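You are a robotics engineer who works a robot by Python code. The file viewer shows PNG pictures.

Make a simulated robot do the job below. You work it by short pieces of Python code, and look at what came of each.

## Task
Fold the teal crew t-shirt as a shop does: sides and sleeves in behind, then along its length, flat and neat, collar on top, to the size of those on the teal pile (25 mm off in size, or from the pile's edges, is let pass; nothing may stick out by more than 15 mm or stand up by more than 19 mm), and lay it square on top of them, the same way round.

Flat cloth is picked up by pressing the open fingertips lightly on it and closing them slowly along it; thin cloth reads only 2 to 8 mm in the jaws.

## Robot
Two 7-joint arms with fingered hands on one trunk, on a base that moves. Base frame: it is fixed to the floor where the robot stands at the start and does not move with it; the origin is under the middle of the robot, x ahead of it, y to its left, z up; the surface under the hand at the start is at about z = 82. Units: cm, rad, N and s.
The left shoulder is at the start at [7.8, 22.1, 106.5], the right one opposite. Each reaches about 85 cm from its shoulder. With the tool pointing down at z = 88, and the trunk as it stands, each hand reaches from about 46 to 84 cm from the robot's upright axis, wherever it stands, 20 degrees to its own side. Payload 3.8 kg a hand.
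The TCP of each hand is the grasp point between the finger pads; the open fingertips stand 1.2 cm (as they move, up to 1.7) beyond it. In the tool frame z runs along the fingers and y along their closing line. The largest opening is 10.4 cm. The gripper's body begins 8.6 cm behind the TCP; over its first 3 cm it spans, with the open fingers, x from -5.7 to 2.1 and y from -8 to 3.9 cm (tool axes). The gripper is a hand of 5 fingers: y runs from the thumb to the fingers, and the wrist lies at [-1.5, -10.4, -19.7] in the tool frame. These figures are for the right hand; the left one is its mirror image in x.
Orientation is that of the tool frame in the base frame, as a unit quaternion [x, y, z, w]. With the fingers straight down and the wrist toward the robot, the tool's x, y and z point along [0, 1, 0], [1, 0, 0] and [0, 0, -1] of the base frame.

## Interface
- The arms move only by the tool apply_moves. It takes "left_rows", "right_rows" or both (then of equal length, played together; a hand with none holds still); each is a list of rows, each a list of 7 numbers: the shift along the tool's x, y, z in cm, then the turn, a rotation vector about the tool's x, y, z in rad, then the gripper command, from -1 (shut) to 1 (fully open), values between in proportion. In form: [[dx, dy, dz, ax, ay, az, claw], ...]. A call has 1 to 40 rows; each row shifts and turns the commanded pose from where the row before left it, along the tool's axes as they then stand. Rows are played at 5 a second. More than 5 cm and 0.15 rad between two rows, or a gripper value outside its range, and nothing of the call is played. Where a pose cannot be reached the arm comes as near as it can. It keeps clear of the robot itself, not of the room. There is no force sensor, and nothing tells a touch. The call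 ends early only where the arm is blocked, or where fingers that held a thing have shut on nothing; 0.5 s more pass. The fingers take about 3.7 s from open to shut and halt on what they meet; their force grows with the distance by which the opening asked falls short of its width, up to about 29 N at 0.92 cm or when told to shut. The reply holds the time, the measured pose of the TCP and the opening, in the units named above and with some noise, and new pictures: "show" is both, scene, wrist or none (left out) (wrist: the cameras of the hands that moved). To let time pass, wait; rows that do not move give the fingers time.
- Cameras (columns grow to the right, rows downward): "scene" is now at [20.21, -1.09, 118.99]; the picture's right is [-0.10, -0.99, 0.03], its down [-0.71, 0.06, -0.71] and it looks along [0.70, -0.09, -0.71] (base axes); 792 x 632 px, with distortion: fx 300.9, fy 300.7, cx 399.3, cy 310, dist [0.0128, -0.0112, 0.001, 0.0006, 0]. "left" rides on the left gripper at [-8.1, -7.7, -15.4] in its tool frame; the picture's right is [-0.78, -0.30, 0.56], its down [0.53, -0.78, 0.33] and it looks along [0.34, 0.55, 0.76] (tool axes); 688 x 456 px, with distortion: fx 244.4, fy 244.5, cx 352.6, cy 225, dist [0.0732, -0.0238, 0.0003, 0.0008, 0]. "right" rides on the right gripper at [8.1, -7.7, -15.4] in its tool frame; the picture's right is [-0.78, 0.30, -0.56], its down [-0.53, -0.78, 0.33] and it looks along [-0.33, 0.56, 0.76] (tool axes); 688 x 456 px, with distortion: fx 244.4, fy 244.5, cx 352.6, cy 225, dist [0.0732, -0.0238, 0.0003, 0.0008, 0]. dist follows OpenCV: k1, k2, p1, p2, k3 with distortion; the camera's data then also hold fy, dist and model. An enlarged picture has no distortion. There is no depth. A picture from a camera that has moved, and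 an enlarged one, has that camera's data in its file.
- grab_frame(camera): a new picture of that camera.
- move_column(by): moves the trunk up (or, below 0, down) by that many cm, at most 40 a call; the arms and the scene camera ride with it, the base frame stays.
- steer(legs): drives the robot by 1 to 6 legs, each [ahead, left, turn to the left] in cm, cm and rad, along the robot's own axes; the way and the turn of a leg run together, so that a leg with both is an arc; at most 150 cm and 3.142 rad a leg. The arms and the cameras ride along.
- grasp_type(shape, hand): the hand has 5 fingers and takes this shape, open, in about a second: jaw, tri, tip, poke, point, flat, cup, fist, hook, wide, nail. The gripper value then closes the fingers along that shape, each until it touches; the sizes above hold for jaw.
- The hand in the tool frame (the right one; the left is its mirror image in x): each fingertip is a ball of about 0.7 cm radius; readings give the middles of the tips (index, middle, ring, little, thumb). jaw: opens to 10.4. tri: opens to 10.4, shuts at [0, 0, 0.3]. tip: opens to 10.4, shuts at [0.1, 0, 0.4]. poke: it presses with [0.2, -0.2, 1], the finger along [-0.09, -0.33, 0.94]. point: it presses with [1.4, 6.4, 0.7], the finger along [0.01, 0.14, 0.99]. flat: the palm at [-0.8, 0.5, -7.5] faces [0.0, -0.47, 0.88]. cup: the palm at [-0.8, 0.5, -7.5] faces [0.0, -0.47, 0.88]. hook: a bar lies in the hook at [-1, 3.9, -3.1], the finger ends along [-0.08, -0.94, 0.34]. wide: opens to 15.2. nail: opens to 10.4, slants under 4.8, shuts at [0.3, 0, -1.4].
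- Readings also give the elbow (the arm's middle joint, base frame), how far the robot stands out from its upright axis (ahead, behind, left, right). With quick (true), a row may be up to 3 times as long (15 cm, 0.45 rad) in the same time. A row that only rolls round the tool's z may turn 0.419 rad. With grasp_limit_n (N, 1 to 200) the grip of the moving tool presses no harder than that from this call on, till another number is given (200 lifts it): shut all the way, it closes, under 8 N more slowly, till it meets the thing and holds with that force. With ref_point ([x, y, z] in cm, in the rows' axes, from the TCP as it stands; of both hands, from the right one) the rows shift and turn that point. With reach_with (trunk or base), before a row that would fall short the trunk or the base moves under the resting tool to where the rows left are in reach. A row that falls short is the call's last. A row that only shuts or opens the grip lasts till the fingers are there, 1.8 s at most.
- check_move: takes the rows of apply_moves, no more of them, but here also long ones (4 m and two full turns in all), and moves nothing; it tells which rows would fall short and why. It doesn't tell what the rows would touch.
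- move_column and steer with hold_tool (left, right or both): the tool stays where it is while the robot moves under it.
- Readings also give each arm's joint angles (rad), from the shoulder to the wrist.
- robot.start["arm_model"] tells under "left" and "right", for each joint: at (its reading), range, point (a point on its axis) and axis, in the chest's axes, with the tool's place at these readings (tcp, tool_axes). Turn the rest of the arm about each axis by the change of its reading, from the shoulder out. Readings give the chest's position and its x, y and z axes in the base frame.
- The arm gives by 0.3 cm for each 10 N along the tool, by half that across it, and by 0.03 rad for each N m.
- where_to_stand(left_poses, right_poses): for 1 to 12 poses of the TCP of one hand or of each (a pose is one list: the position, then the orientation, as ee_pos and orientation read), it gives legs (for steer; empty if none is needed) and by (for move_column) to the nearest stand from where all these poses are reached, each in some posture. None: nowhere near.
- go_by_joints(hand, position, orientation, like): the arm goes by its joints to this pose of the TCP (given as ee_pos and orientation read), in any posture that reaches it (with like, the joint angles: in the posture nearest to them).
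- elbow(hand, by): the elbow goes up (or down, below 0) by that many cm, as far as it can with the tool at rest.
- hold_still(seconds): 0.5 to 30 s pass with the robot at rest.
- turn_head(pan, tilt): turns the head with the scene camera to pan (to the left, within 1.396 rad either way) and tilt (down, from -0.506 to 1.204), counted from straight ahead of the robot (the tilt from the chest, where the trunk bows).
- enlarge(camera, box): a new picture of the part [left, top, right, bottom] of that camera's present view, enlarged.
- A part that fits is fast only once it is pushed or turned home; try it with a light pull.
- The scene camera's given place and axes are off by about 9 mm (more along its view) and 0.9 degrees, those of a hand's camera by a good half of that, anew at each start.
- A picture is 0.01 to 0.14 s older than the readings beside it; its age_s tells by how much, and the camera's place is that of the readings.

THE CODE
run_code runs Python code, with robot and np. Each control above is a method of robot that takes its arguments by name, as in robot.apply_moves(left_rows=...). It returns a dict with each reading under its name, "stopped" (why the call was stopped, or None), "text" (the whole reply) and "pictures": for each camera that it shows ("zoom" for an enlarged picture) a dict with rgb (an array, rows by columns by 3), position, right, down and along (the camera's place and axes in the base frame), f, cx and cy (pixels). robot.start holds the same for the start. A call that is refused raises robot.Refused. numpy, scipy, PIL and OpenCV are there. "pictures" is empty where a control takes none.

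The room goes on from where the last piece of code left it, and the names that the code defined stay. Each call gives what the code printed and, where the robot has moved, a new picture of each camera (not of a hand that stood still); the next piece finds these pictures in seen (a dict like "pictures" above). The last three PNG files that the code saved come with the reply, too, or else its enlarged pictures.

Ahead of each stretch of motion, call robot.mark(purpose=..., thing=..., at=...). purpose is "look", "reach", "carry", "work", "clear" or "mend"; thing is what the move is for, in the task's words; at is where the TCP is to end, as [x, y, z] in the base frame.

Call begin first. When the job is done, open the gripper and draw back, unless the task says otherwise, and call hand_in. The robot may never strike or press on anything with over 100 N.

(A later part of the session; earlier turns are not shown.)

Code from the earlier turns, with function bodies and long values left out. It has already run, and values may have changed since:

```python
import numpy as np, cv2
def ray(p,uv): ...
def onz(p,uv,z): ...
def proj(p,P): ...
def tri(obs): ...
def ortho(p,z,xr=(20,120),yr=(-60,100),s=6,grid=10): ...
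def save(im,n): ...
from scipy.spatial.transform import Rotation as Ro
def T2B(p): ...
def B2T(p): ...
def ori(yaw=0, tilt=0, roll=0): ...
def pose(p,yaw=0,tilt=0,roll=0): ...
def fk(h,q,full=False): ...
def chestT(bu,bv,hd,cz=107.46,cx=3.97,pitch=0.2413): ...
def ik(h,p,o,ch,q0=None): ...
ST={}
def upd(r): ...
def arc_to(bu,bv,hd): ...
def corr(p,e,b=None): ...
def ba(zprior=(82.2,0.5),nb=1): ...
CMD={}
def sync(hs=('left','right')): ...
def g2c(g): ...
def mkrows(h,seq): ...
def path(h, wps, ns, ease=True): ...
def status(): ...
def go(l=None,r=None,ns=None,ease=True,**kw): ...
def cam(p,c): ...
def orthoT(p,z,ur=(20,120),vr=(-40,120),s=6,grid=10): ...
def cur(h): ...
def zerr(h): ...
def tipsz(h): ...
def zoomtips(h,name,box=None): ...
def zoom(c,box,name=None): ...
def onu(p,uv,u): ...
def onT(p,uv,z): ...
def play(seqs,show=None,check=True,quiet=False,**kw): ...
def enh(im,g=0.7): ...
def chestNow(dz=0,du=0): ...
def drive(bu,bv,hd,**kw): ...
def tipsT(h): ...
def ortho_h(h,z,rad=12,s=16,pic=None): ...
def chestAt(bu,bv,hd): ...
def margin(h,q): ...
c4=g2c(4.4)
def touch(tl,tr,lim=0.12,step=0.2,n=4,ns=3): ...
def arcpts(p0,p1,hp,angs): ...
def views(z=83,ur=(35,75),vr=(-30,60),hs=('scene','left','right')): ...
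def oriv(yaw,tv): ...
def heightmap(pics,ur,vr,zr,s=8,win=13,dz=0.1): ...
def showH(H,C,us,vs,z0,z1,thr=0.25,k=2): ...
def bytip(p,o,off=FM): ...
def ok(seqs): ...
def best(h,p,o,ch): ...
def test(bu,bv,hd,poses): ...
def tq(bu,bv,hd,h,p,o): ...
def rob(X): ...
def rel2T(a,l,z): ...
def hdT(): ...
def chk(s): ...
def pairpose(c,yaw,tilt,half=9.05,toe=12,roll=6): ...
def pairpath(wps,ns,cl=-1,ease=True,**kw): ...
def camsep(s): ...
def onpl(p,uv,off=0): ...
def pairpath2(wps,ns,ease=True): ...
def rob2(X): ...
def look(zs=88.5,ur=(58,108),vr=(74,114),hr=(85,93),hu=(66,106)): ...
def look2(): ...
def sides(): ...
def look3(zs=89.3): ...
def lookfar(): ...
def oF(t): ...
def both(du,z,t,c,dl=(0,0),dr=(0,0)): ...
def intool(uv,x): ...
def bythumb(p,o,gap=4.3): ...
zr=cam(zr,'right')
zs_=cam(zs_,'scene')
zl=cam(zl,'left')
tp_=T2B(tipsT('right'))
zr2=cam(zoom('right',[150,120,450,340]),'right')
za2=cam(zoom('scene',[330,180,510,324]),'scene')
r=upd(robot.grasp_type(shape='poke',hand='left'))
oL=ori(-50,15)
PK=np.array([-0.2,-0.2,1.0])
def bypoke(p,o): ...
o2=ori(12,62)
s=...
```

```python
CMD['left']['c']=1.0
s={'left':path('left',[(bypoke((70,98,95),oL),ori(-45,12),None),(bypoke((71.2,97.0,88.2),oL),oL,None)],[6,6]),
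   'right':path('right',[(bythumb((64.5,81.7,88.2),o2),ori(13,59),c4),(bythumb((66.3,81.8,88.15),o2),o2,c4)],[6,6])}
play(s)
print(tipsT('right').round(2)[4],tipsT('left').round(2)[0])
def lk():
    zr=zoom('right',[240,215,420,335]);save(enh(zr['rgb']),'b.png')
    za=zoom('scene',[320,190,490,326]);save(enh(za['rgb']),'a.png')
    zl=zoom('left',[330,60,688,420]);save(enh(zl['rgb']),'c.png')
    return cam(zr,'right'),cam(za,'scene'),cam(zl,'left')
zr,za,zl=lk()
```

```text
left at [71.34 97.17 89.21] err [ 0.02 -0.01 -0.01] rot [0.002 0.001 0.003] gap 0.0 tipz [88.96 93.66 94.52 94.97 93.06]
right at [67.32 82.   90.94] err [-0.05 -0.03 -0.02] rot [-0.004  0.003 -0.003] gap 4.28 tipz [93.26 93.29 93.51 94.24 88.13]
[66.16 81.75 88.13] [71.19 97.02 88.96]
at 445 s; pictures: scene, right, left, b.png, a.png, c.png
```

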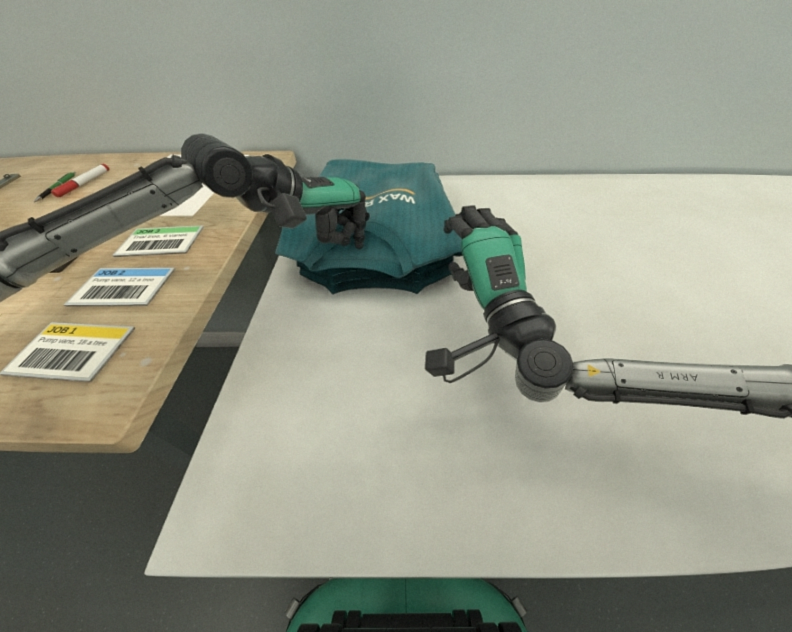

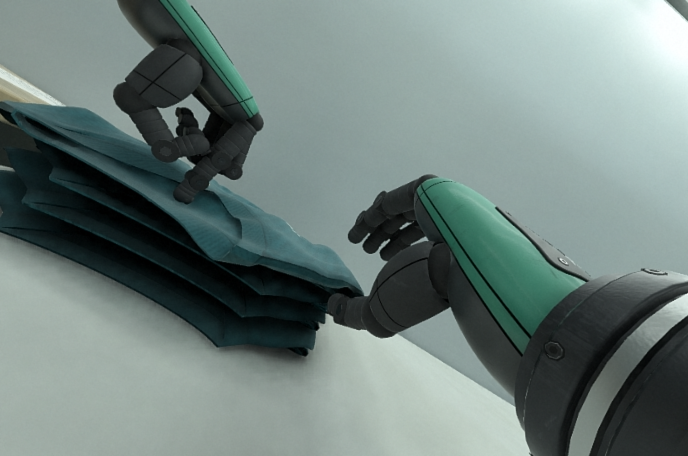

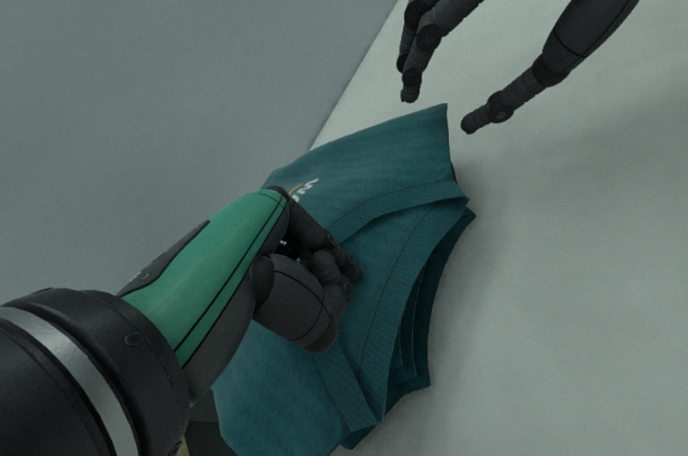

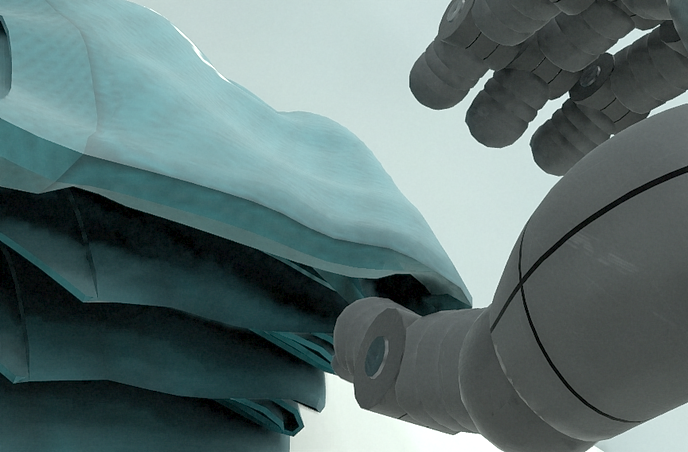

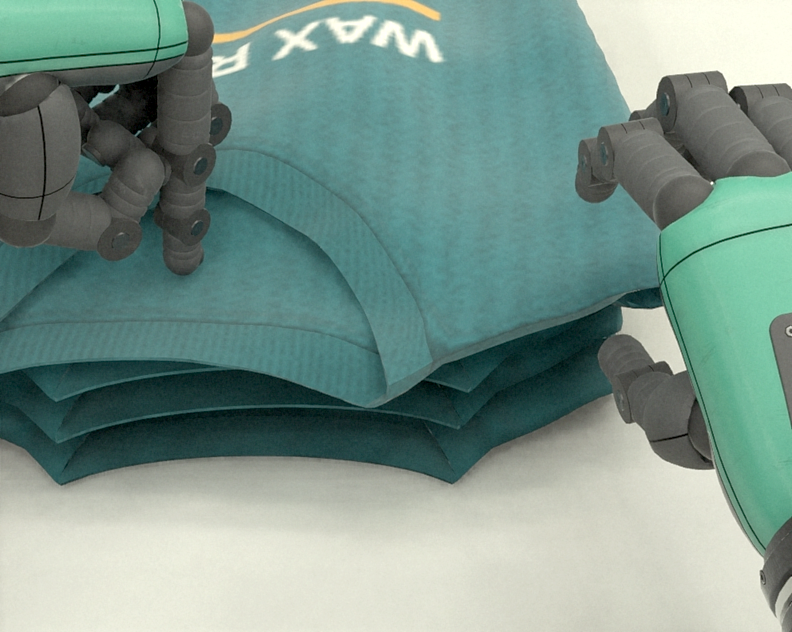

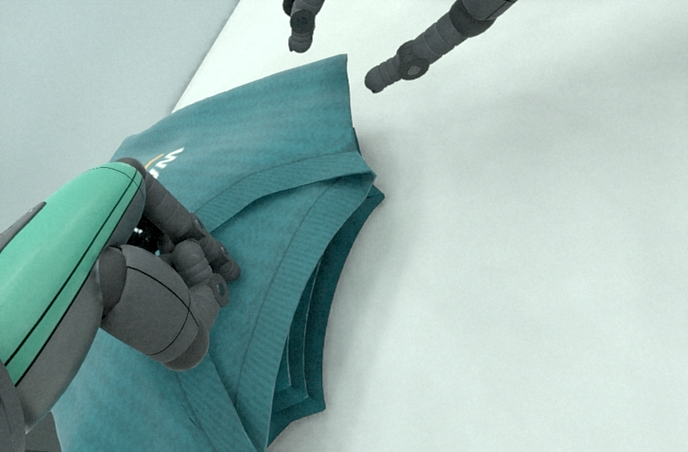

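```python
s={'left':path('left',[(bypoke((71.2,97.0,87.5),oL),oL,None),(bypoke((71.2,97.0,87.5),oL),oL,None)],[4,7]),
   'right':path('right',[(bythumb((67.9,81.8,88.2),o2),o2,c4),(bythumb((68.9,81.8,88.95),o2),o2,c4),(bythumb((70.6,81.8,89.2),o2),o2,c4)],[4,3,4])}
play(s)
print(tipsT('right').round(2)[4],tipsT('left').round(2)[0])
zr,za,zl=lk()
```

```text
left at [71.27 97.16 89.  ] err [-0.04 -0.02  0.48] rot [-0.001 -0.003  0.003] gap 0.0 tipz [88.75 93.45 94.31 94.75 92.84]
right at [71.56 82.03 92.06] err [-0.11  0.    0.05] rot [-0.001  0.002 -0.004] gap 4.28 tipz [94.38 94.41 94.63 95.35 89.25]
[70.4  81.78 89.25] [71.12 97.01 88.75]
at 448 s; pictures: scene, right, b.png, a.png, c.png
```

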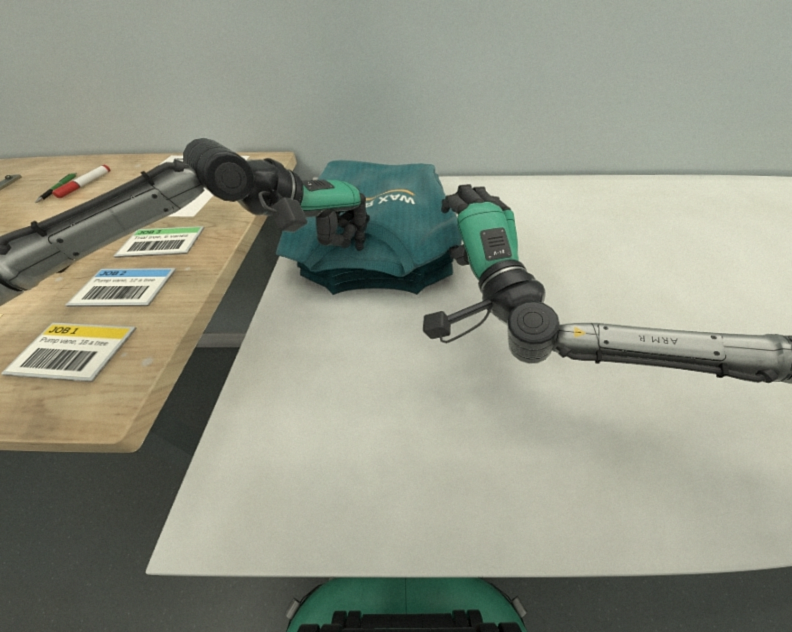

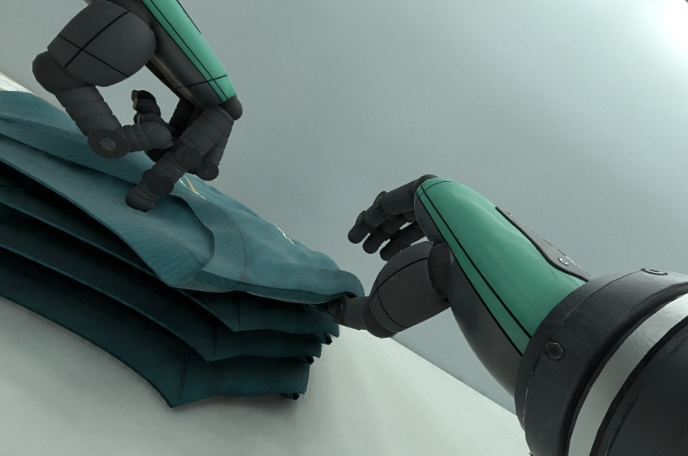

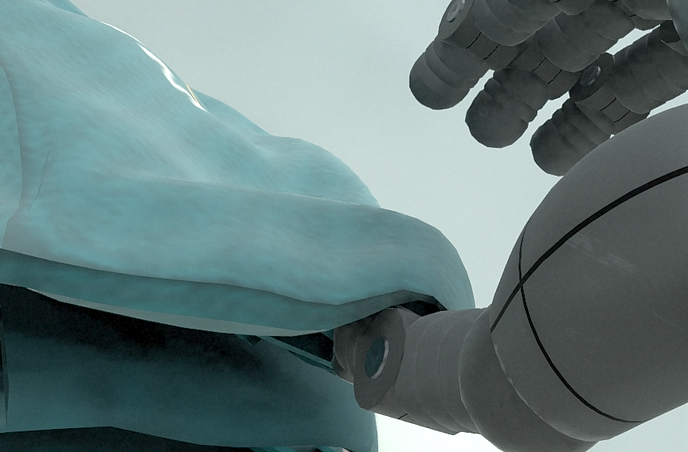

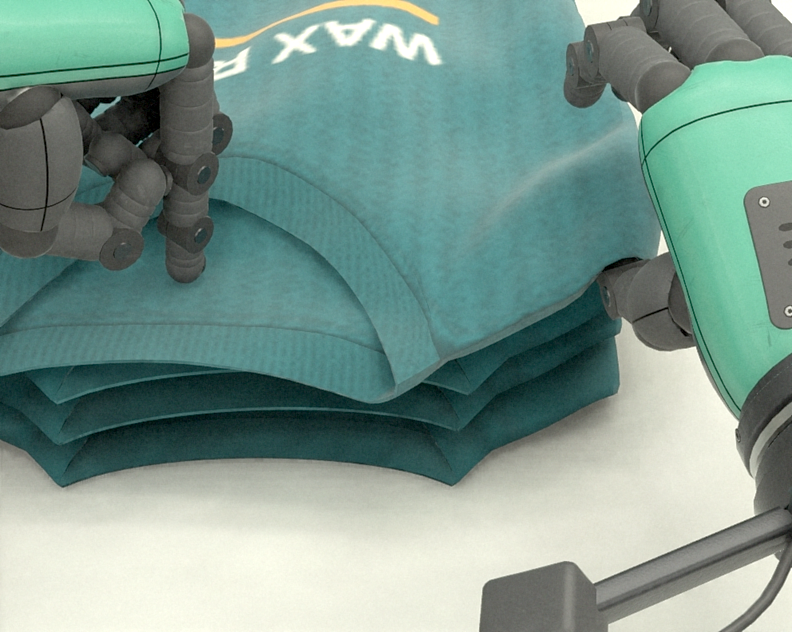

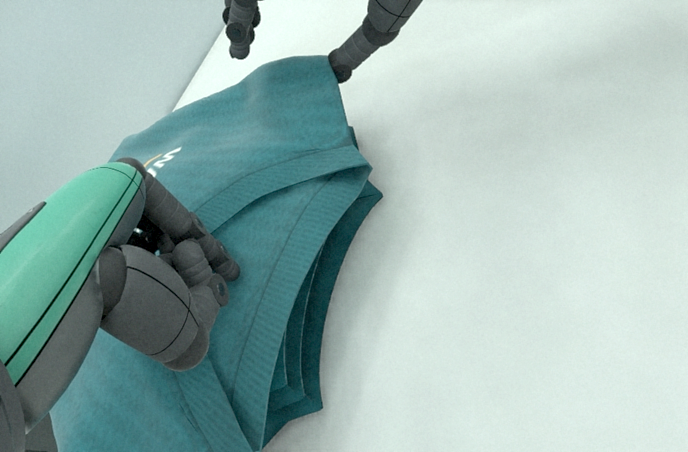

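```python
z1=zoom('right',[285,280,375,340]);im=z1['rgb'].astype(float);save(np.clip(255*(im/im.max())**0.5,0,255).astype(np.uint8),'b.png')
z2=zoom('scene',[425,228,485,276]);save(enh(z2['rgb']),'a.png')
z1=cam(z1,'right');z2=cam(z2,'scene')
print(proj(z1,T2B(tipsT('right'))[4:]),proj(z2,T2B(tipsT('right'))[4:]),B2T(z1['position']))
```

```text
[[428.8540068 181.2829026]] [[352.68380385 205.42329876]] [52.60955513 86.52245567 92.11339992]
at 448 s; pictures: b.png, a.png
```

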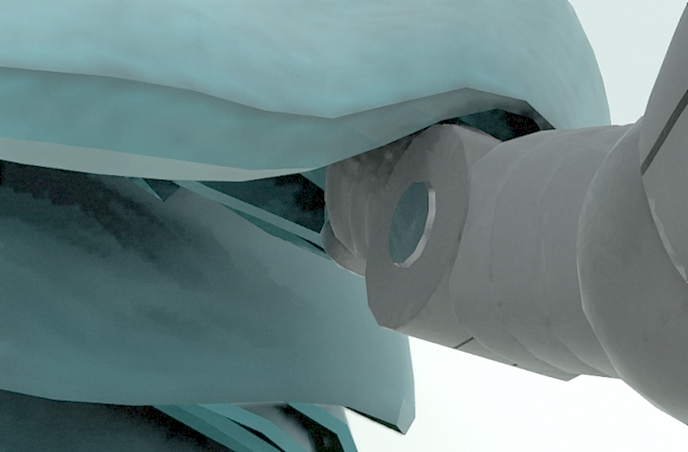

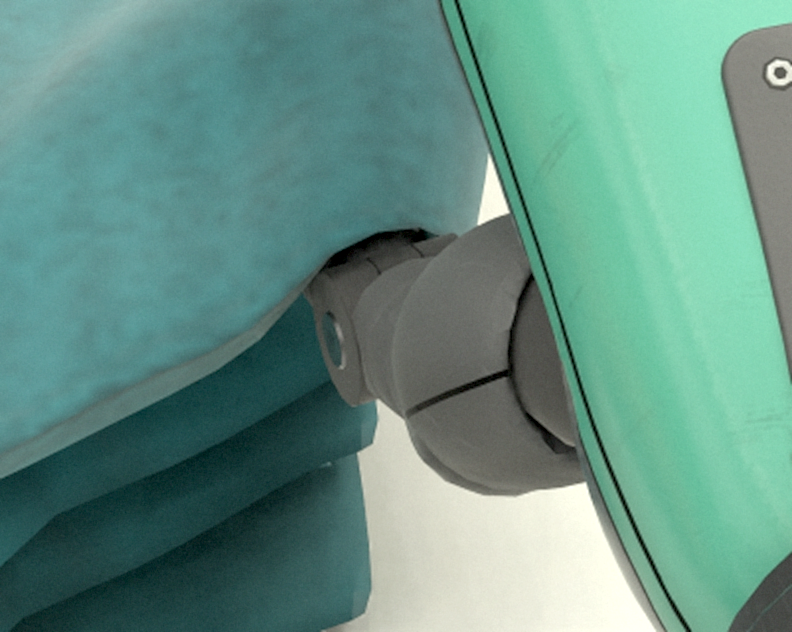

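```python
for uv in [(175,182),(250,215),(325,250)]: print(uv,[onT(z1,uv,z).round(1) for z in (87.9,88.3,88.7)])
o3=ori(12,65)
s={'left':path('left',[(bypoke((71.2,97.0,87.82),oL),oL,None),(bypoke((71.2,97.0,87.82),oL),oL,None)],[2,5]),
   'right':path('right',[(bythumb((71.4,81.8,89.25),o3),o3,c4),(bythumb((72.2,81.8,89.2),o3),o3,c4)],[4,3])}
play(s)
print(tipsT('right').round(2)[4],tipsT('left').round(2)[0])
zr,za,zl=lk()
z1=zoom('right',[270,270,390,350]);im=z1['rgb'].astype(float);save(np.clip(255*(im/im.max())**0.5,0,255).astype(np.uint8),'b.png');z1=cam(z1,'right')
```

```text
(175, 182) [array([[71.2, 83.7, 87.9]]), array([[69.4, 84. , 88.3]]), array([[67.7, 84.2, 88.7]])]
(250, 215) [array([[71.6, 82.8, 87.9]]), array([[69.8, 83.2, 88.3]]), array([[68. , 83.5, 88.7]])]
(325, 250) [array([[71.9, 81.9, 87.9]]), array([[70.1, 82.4, 88.3]]), array([[68.3, 82.8, 88.7]])]
left at [71.21 97.19 89.02] err [-0.1   0.01  0.18] rot [0.002 0.001 0.003] gap 0.0 tipz [88.76 93.47 94.33 94.78 92.87]
right at [73.05 81.98 92.1 ] err [-0.08 -0.01  0.03] rot [-0.005  0.004 -0.002] gap 4.3 tipz [94.5  94.54 94.74 95.43 89.23]
[72.03 81.76 89.23] [71.15 96.86 88.76]
at 450 s; pictures: scene, right, a.png, c.png, b.png
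```

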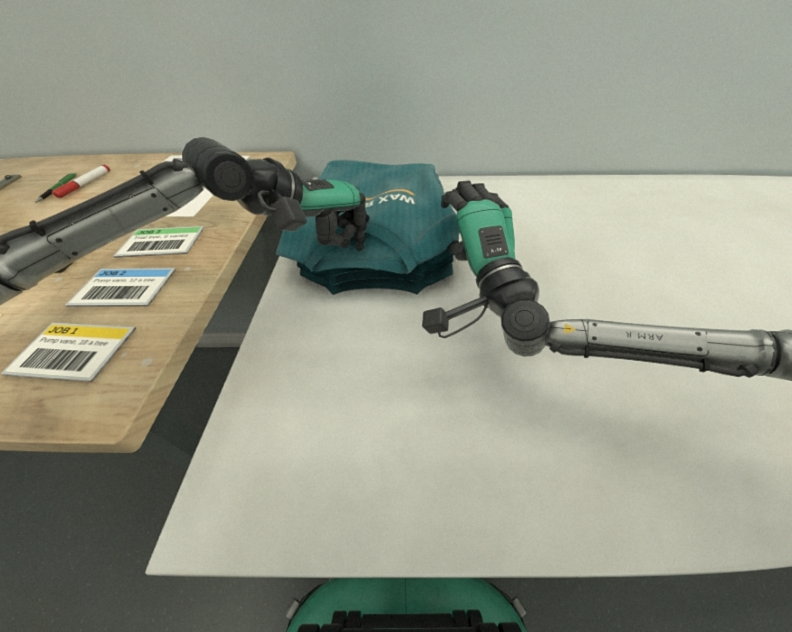

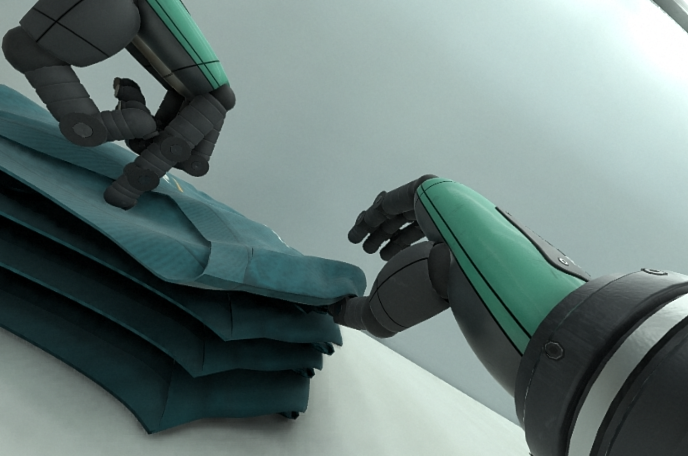

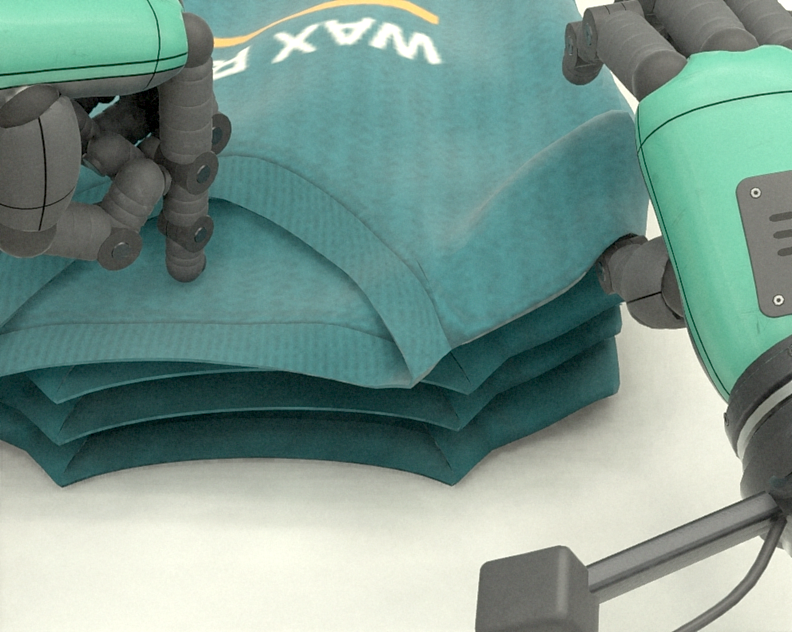

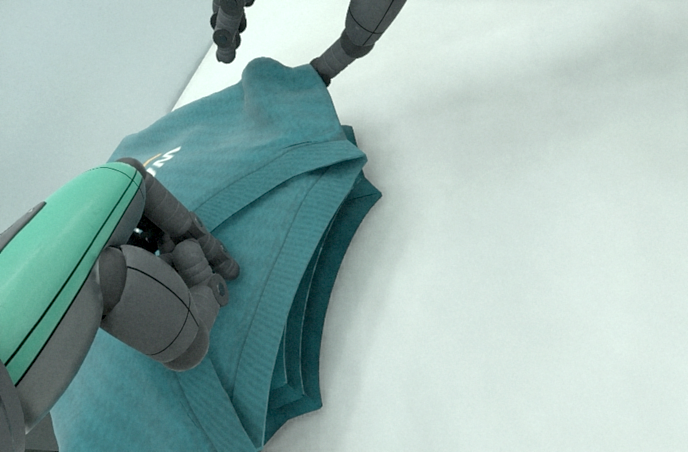

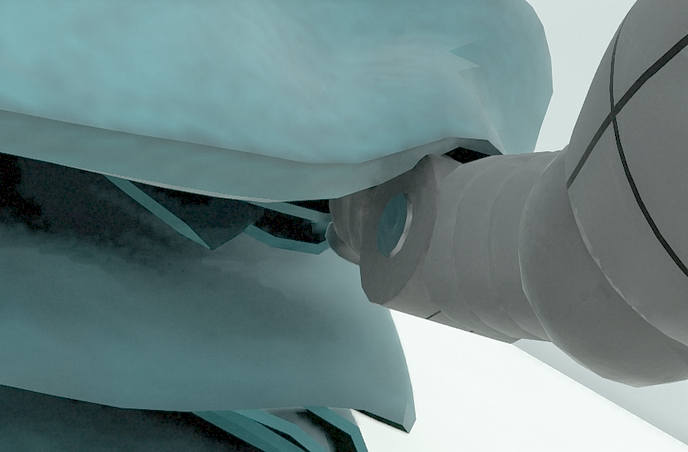

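```python
s={'right':path('right',[(bythumb((69.4,81.9,89.15),o3),o3,c4)],[6])}
play(s)
zr,za,zl=lk()
print(tipsT('right').round(2))
```

```text
left at [71.31 97.12 88.98] err [-0.   -0.06  0.14] rot [-0.     0.     0.003] gap 0.0 tipz [88.71 93.43 94.29 94.74 92.83]
right at [70.32 82.08 92.  ] err [-0.01 -0.02 -0.02] rot [-0.005  0.004 -0.002] gap 4.3 tipz [94.4  94.44 94.64 95.33 89.13]
[[71.7  83.01 94.4 ]
 [72.1  81.34 94.44]
 [72.08 79.68 94.64]
 [71.47 77.94 95.33]
 [69.3  81.85 89.13]]
at 451 s; pictures: scene, right, b.png, a.png, c.png
```

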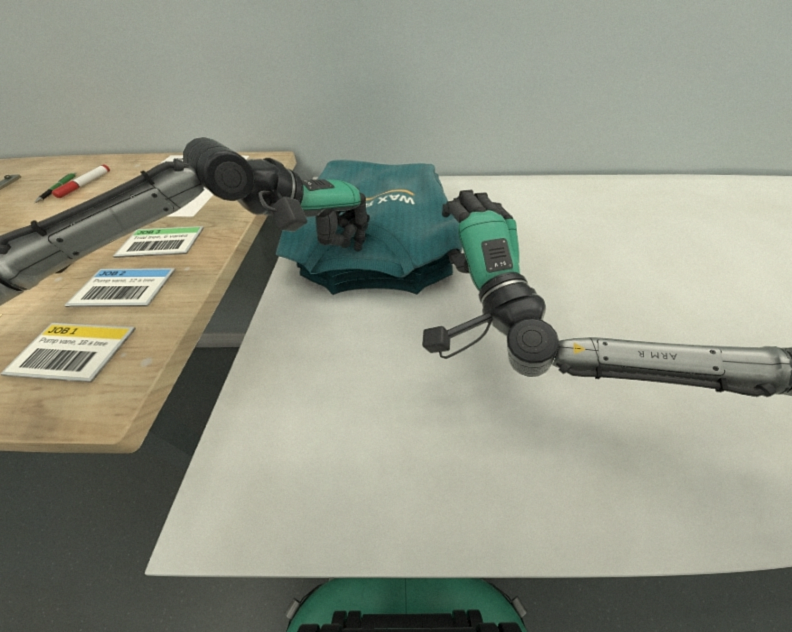

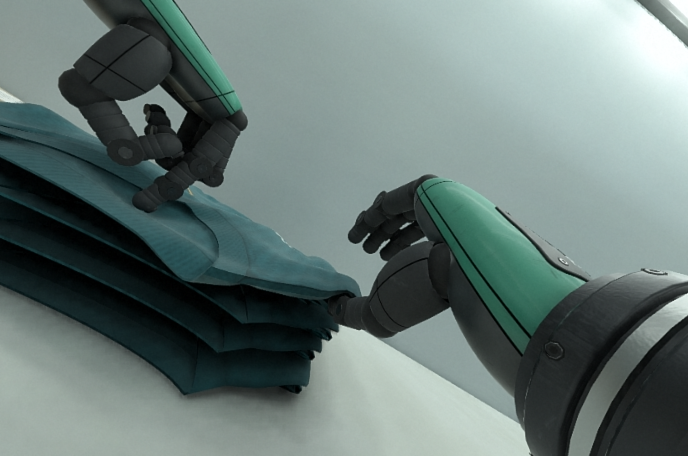

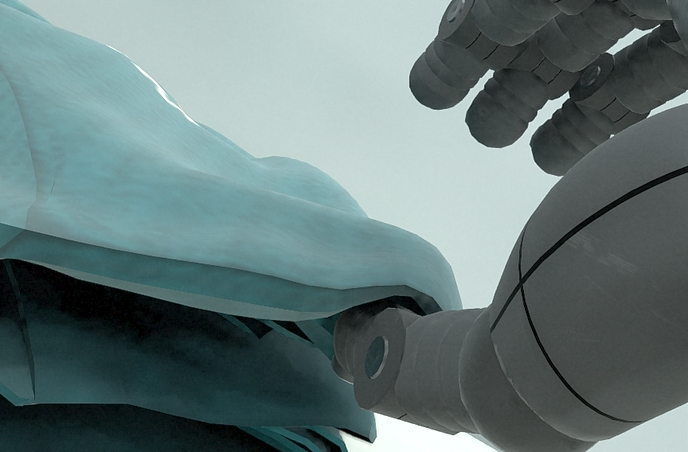

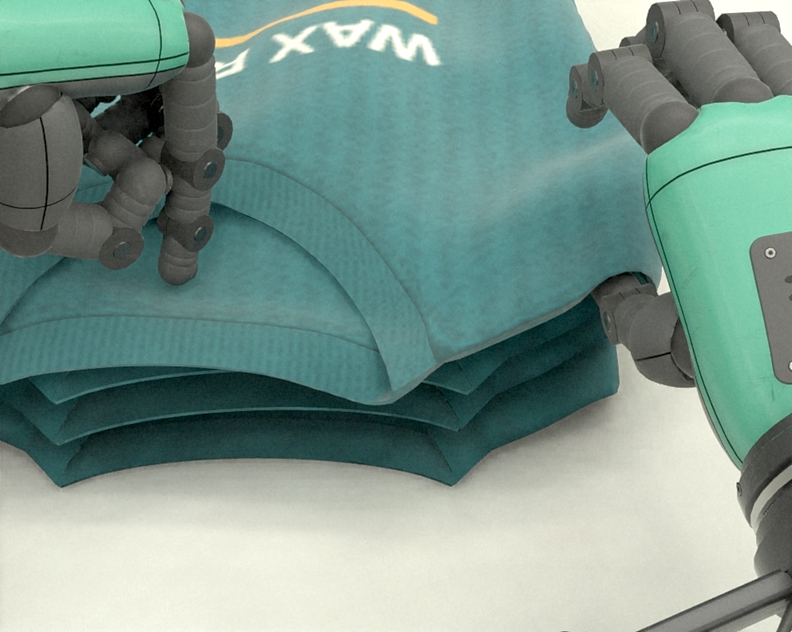

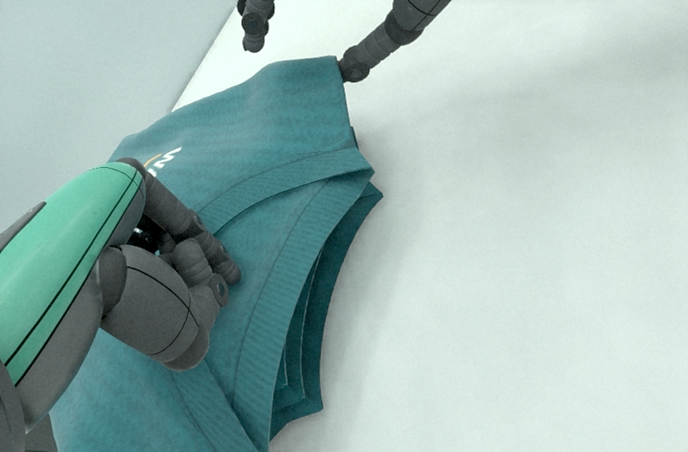

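```python
s={'right':path('right',[(bythumb((70.0,81.9,89.0),o3,2.8),o3,g2c(2.8)),(bythumb((70.0,81.9,89.05),o3,0.0),o3,-1),(bythumb((70.0,81.9,89.05),o3,0.0),o3,-1)],[5,7,3],ease=False)}
play(s)
zr,za,zl=lk()
print(tipsT('right').round(2))
```

```text
left at [71.28 97.13 88.94] err [-0.03 -0.05  0.1 ] rot [0.002 0.001 0.003] gap 0.0 tipz [88.79 93.39 94.25 94.7  92.79]
right at [70.05 81.88 89.93] err [ 0.01 -0.03 -0.04] rot [-0.007  0.004 -0.003] gap 0.07 tipz [90.45 90.52 90.2  90.8  89.3 ]
[[70.63 82.53 90.45]
 [70.85 80.98 90.52]
 [70.73 79.19 90.2 ]
 [70.09 77.44 90.8 ]
 [69.92 81.9  89.3 ]]
at 455 s; pictures: scene, right, b.png, a.png, c.png
```

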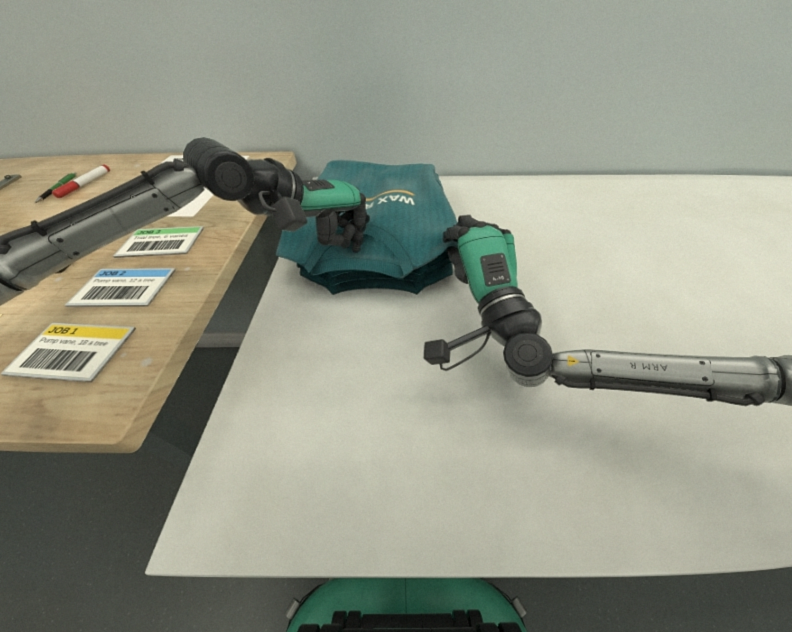

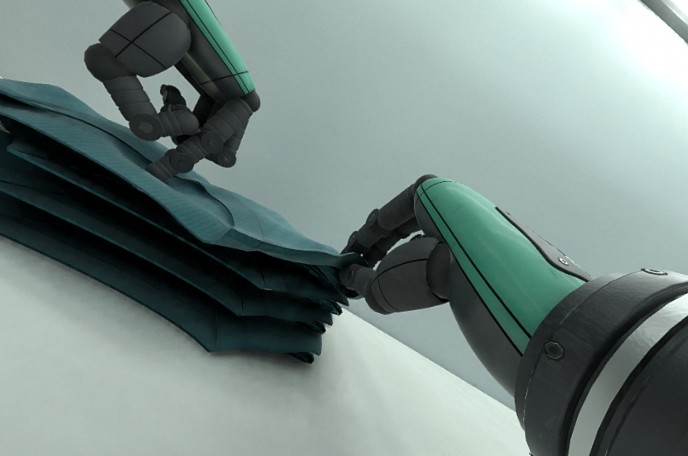

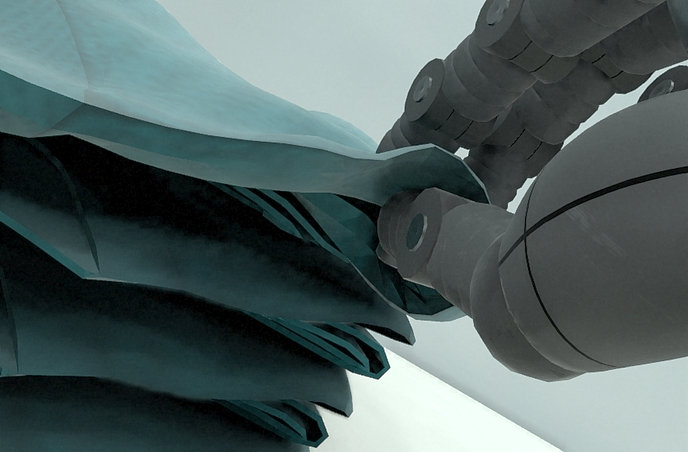

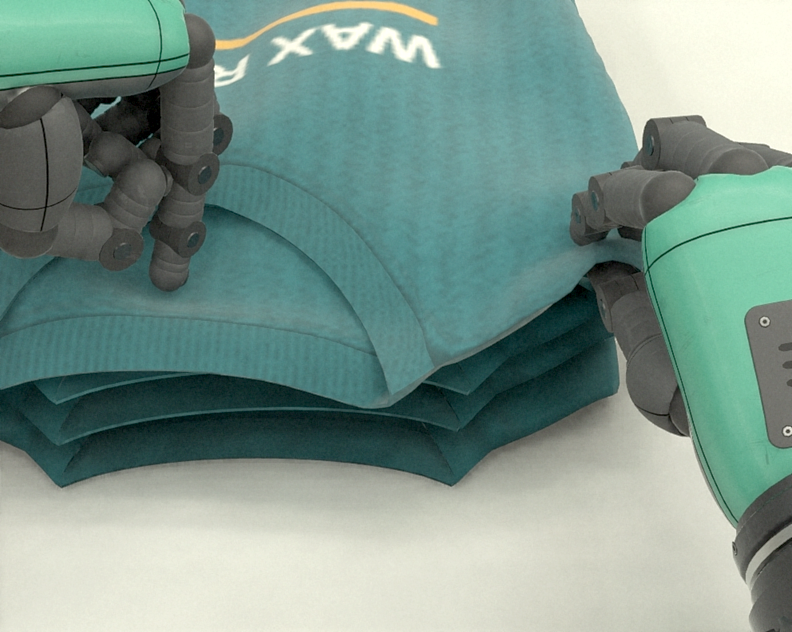

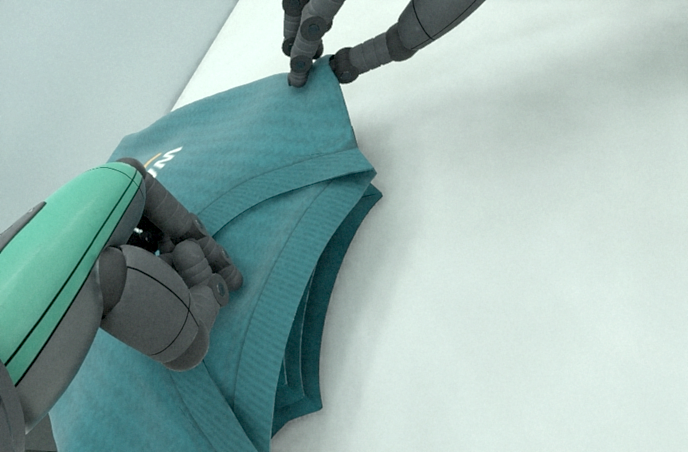

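```python
robot.mark(purpose='reach',thing='left side fold of the teal t-shirt',at=T2B([75.5,110.8,91.5]).tolist())
go(l=[(bypoke((71.2,97.2,90.5),oL),oL,None),((72.5,102,97),ori(-62,20),None)],ns=[3,5],quiet=True)
upd(robot.grasp_type(shape='jaw',hand='left'));CMD['left']['c']=1.0
oS=ori(-88,36)
s={'left':path('left',[((74.5,108.5,96),ori(-80,30),g2c(6.5)),((75.5,110.6,91.6),oS,c4)],[6,7])}
print(chk(s));play(s)
print(B2T(ST['left_elbow']),tipsT('left').round(1))
zl=zoom('left',[260,170,500,330]);save(enh(zl['rgb']),'b.png');zl=cam(zl,'left')
za=zoom('scene',[240,150,490,330]);save(enh(za['rgb']),'a.png');za=cam(za,'scene')
```

```text
every row is in reach
left at [ 75.45 110.54  91.65] err [-0.05 -0.06  0.05] rot [ 0.001 -0.002 -0.001] gap 4.51 tipz [93.1  93.08 93.39 94.52 89.67]
right at [70.08 81.93 89.94] err [ 0.04  0.02 -0.03] rot [-0.007  0.004 -0.003] gap 0.07 tipz [90.46 90.6  90.06 90.72 89.31]
[ 44.97752167 120.54521577 104.39      ] [[ 74.9 108.   93.1]
 [ 76.6 107.9  93.1]
 [ 78.2 108.2  93.4]
 [ 79.8 108.9  94.5]
 [ 75.4 112.7  89.7]]
at 461 s; pictures: scene, left, b.png, a.png
```

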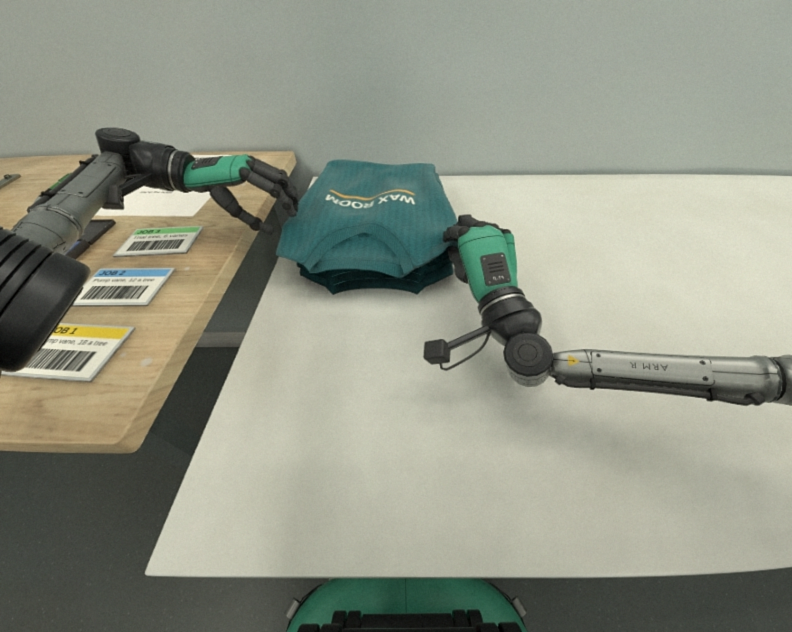

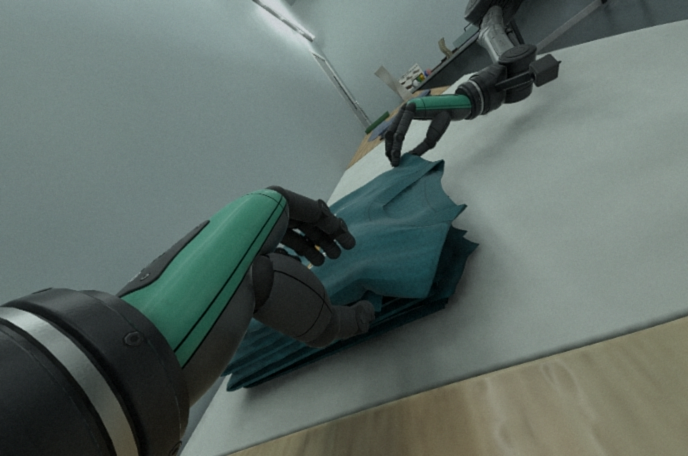

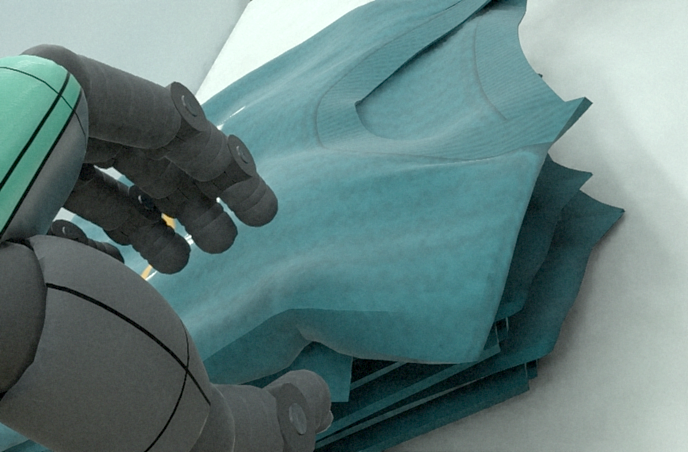

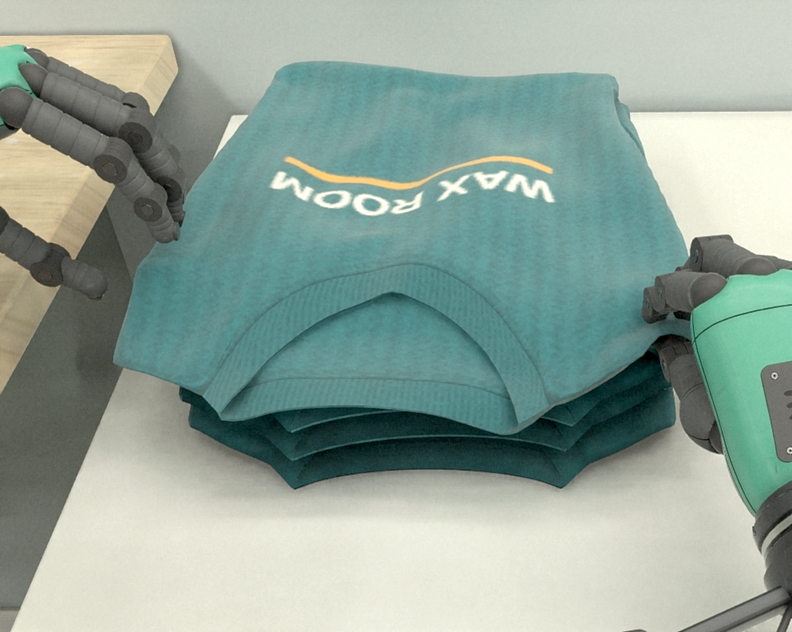

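```python
def onv(p,uv,v):
    c=B2T(p['position']);d=B2T(ray(p,uv)[0]);return (c+d*(v-c[1])/d[1]).round(2)
for n,uv in [('hem corner',(350,402)),('hem top',(353,360)),('kink',(300,310)),('under kink',(315,343)),('shoulder corner',(480,362)),('pile1 corner',(497,350)),('pile3 corner',(527,388)),('thumb',(305,405))]:
    print(n,[onv(zl,uv,v).tolist() for v in (108.5,109.7,110.5)])
X,e=tri([(zl,(480,362)),(za,(114,362))]);print('shoulder',B2T(X).round(2),e)
X,e=tri([(zl,(300,310)),(za,(139,266))]);print('kink',B2T(X).round(2),e)
X,e=tri([(zl,(591,101)),(za,(220,421))]);print('neck L',B2T(X).round(2),e)
X,e=tri([(zl,(624,210)),(za,(294,488))]);print('pile3 neck L',B2T(X).round(2),e)
X,e=tri([(zl,(527,388)),(za,(190,425))]);print('pile3 corner',B2T(X).round(2),e)
```

```text
hem corner [[76.98, 108.5, 85.21], [76.25, 109.7, 86.19], [75.76, 110.5, 86.84]]
hem top [[75.82, 108.5, 86.64], [75.17, 109.7, 87.52], [74.74, 110.5, 88.11]]
kink [[76.02, 108.5, 89.19], [75.35, 109.7, 89.9], [74.91, 110.5, 90.37]]
under kink [[76.43, 108.5, 87.87], [75.73, 109.7, 88.67], [75.27, 110.5, 89.2]]
shoulder corner [[72.53, 108.5, 84.41], [72.1, 109.7, 85.45], [71.82, 110.5, 86.14]]
pile1 corner [[71.84, 108.5, 84.55], [71.46, 109.7, 85.57], [71.21, 110.5, 86.26]]
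pile3 corner [[71.87, 108.5, 82.71], [71.49, 109.7, 83.86], [71.23, 110.5, 84.62]]
thumb [[78.35, 108.5, 85.91], [77.53, 109.7, 86.84], [76.97, 110.5, 87.46]]
shoulder [ 71.39 111.46  86.83] [np.float64(0.14), np.float64(0.14)]
kink [ 75.14 110.1   90.16] [np.float64(0.03), np.float64(0.03)]
neck L [ 65.33 104.32  87.94] [np.float64(0.26), np.float64(0.26)]
pile3 neck L [ 66.42 101.85  82.05] [np.float64(0.18), np.float64(0.18)]
pile3 corner [ 71.67 108.46  82.31] [np.float64(0.37), np.float64(0.37)]
at 461 s; pictures: none, as the robot has not moved
```

```python
def gam(im,g=0.55): 
    im=im.astype(float);return np.clip(255*(im/np.percentile(im,99.5))**g,0,255).astype(np.uint8)
zl2=zoom('left',[350,250,470,330]);save(gam(zl2['rgb']),'b.png');zl2=cam(zl2,'left')
za2=zoom('scene',[262,225,332,281]);save(gam(za2['rgb'],0.8),'a.png');za2=cam(za2,'scene')
zr2=zoom('right',[0,60,120,180]);save(gam(zr2['rgb']),'c.png');zr2=cam(zr2,'right')
```

```text
at 461 s; pictures: b.png, a.png, c.png
```

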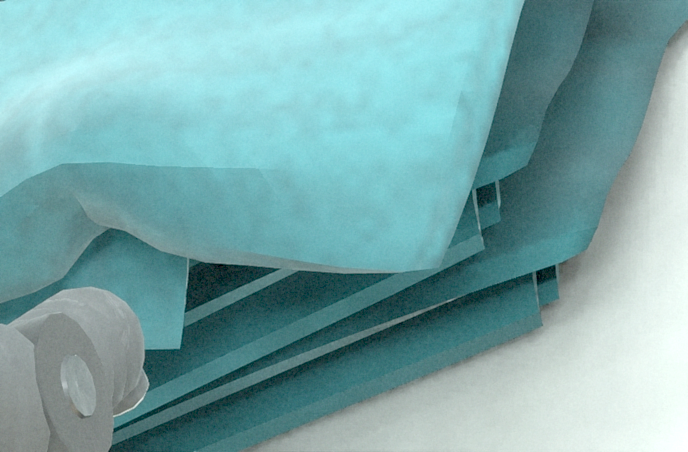

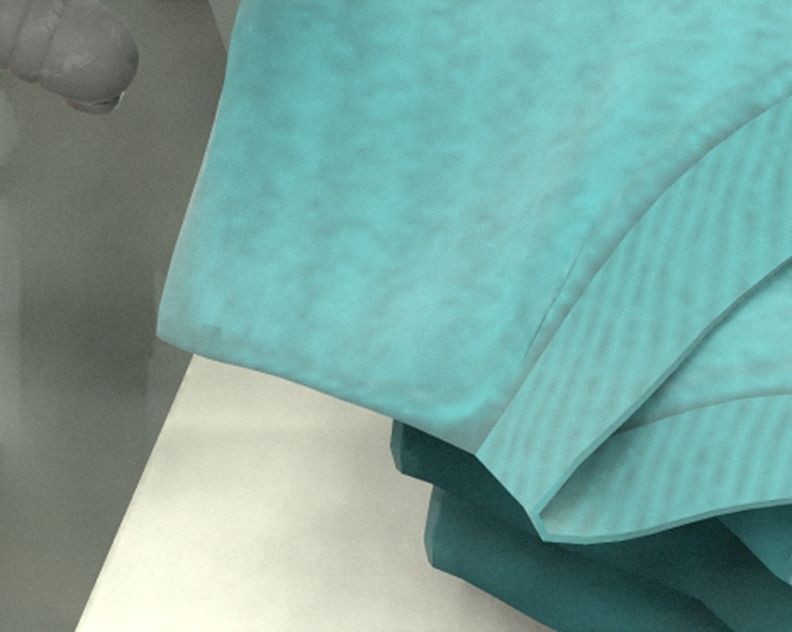

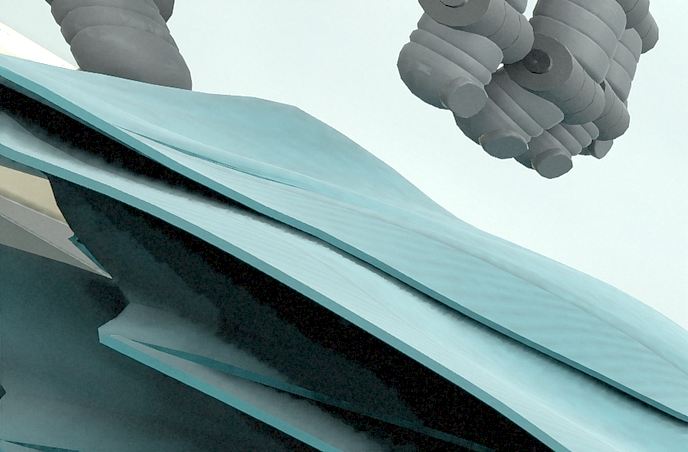

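```python
oS=ori(-88,42)
s={'left':path('left',[(bythumb((76.2,112.9,88.2),oS,5.4),ori(-88,39),g2c(5.4)),(bythumb((76.3,112.0,86.0),oS,6.4),oS,g2c(6.4))],[4,4])}
print(chk(s));play(s)
print(B2T(ST['left_elbow']),tipsT('left').round(1))
zl3=zoom('left',[310,230,490,350]);save(gam(zl3['rgb'],0.7),'b.png');zl3=cam(zl3,'left')
za=zoom('scene',[240,150,490,330]);save(enh(za['rgb']),'a.png');za=cam(za,'scene')
```

```text
left hand would fall short: row 5 (row 5: the arm is stretched; short by 0.6 cm and 0.017 rad; the last pose is in reach with the trunk moved by -15.0 cm; with reach_with the robot looks for a place from which the rows are in reach)
CHECK: left hand would fall short: row 5 (row 5: the arm is stretched; short by 0.6 cm and 0.017 rad; the last pose is in reach with the trunk moved by -15.0 cm; with reach_with the robot looks for a place from which the rows are in reach)
left fingertips at the last pose, as now bent (base frame): [[110.9, 69.8, 90.6], [112.4, 69.1, 90.7], [114.0, 68.7, 90.9], [115.7, 68.9, 92.0], [113.0, 73.7, 86.7]]
Traceback (most recent call last):
  File "code186", line 3, in <module>
    print(chk(s));play(s)
                  ~~~~^^^
  File "code19", line 8, in play
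    if not c['text'].startswith('every row is in reach'): print('CHECK:',c['text']);raise RuntimeError('check')
                                                                                    ^^^^^^^^^^^^^^^^^^^^^^^^^^^
RuntimeError: check
at 461 s; pictures: scene
```

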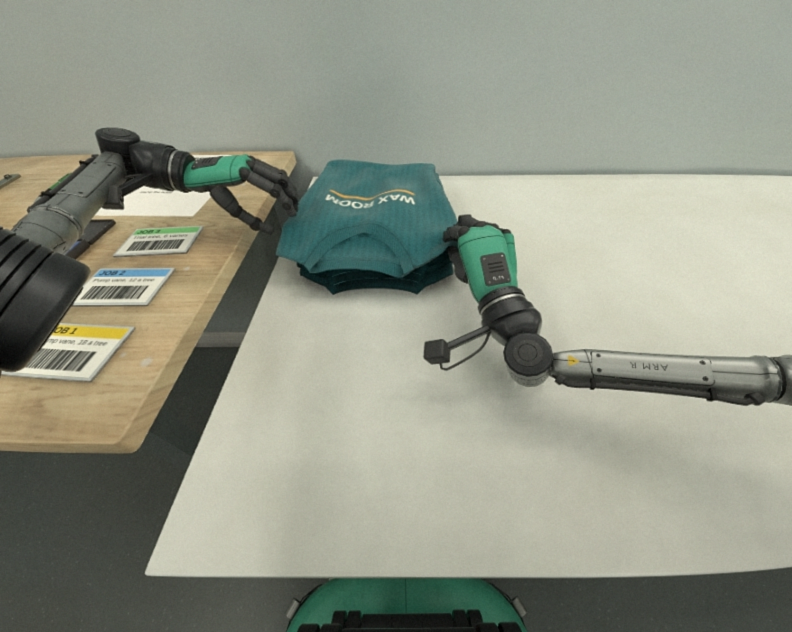

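```python
oS=ori(-72,42)
s={'left':path('left',[(bythumb((76.0,113.0,88.2),oS,5.4),ori(-79,39),g2c(5.4)),(bythumb((76.0,112.1,86.1),oS,6.4),oS,g2c(6.4))],[4,4])}
print(chk(s));play(s)
print(B2T(ST['left_elbow']),tipsT('left').round(1))
zl3=zoom('left',[310,230,490,350]);save(gam(zl3['rgb'],0.7),'b.png');zl3=cam(zl3,'left')
za=zoom('scene',[240,150,490,330]);save(enh(za['rgb']),'a.png');za=cam(za,'scene')
```

```text
every row is in reach
left at [ 76.78 109.37  89.03] err [-0.08 -0.09 -0.04] rot [0.002 0.002 0.001] gap 6.21 tipz [91.38 91.27 91.56 92.62 86.17]
right at [70.07 81.89 89.92] err [ 0.03 -0.02 -0.05] rot [-0.007  0.004 -0.003] gap 0.07 tipz [90.44 90.58 90.04 90.7  89.29]
[ 38.73526184 128.78846101  96.3       ] [[ 77.2 106.2  91.4]
 [ 78.8 106.7  91.3]
 [ 80.3 107.4  91.6]
 [ 81.6 108.6  92.6]
 [ 75.9 112.1  86.2]]
at 463 s; pictures: scene, left, b.png, a.png
```

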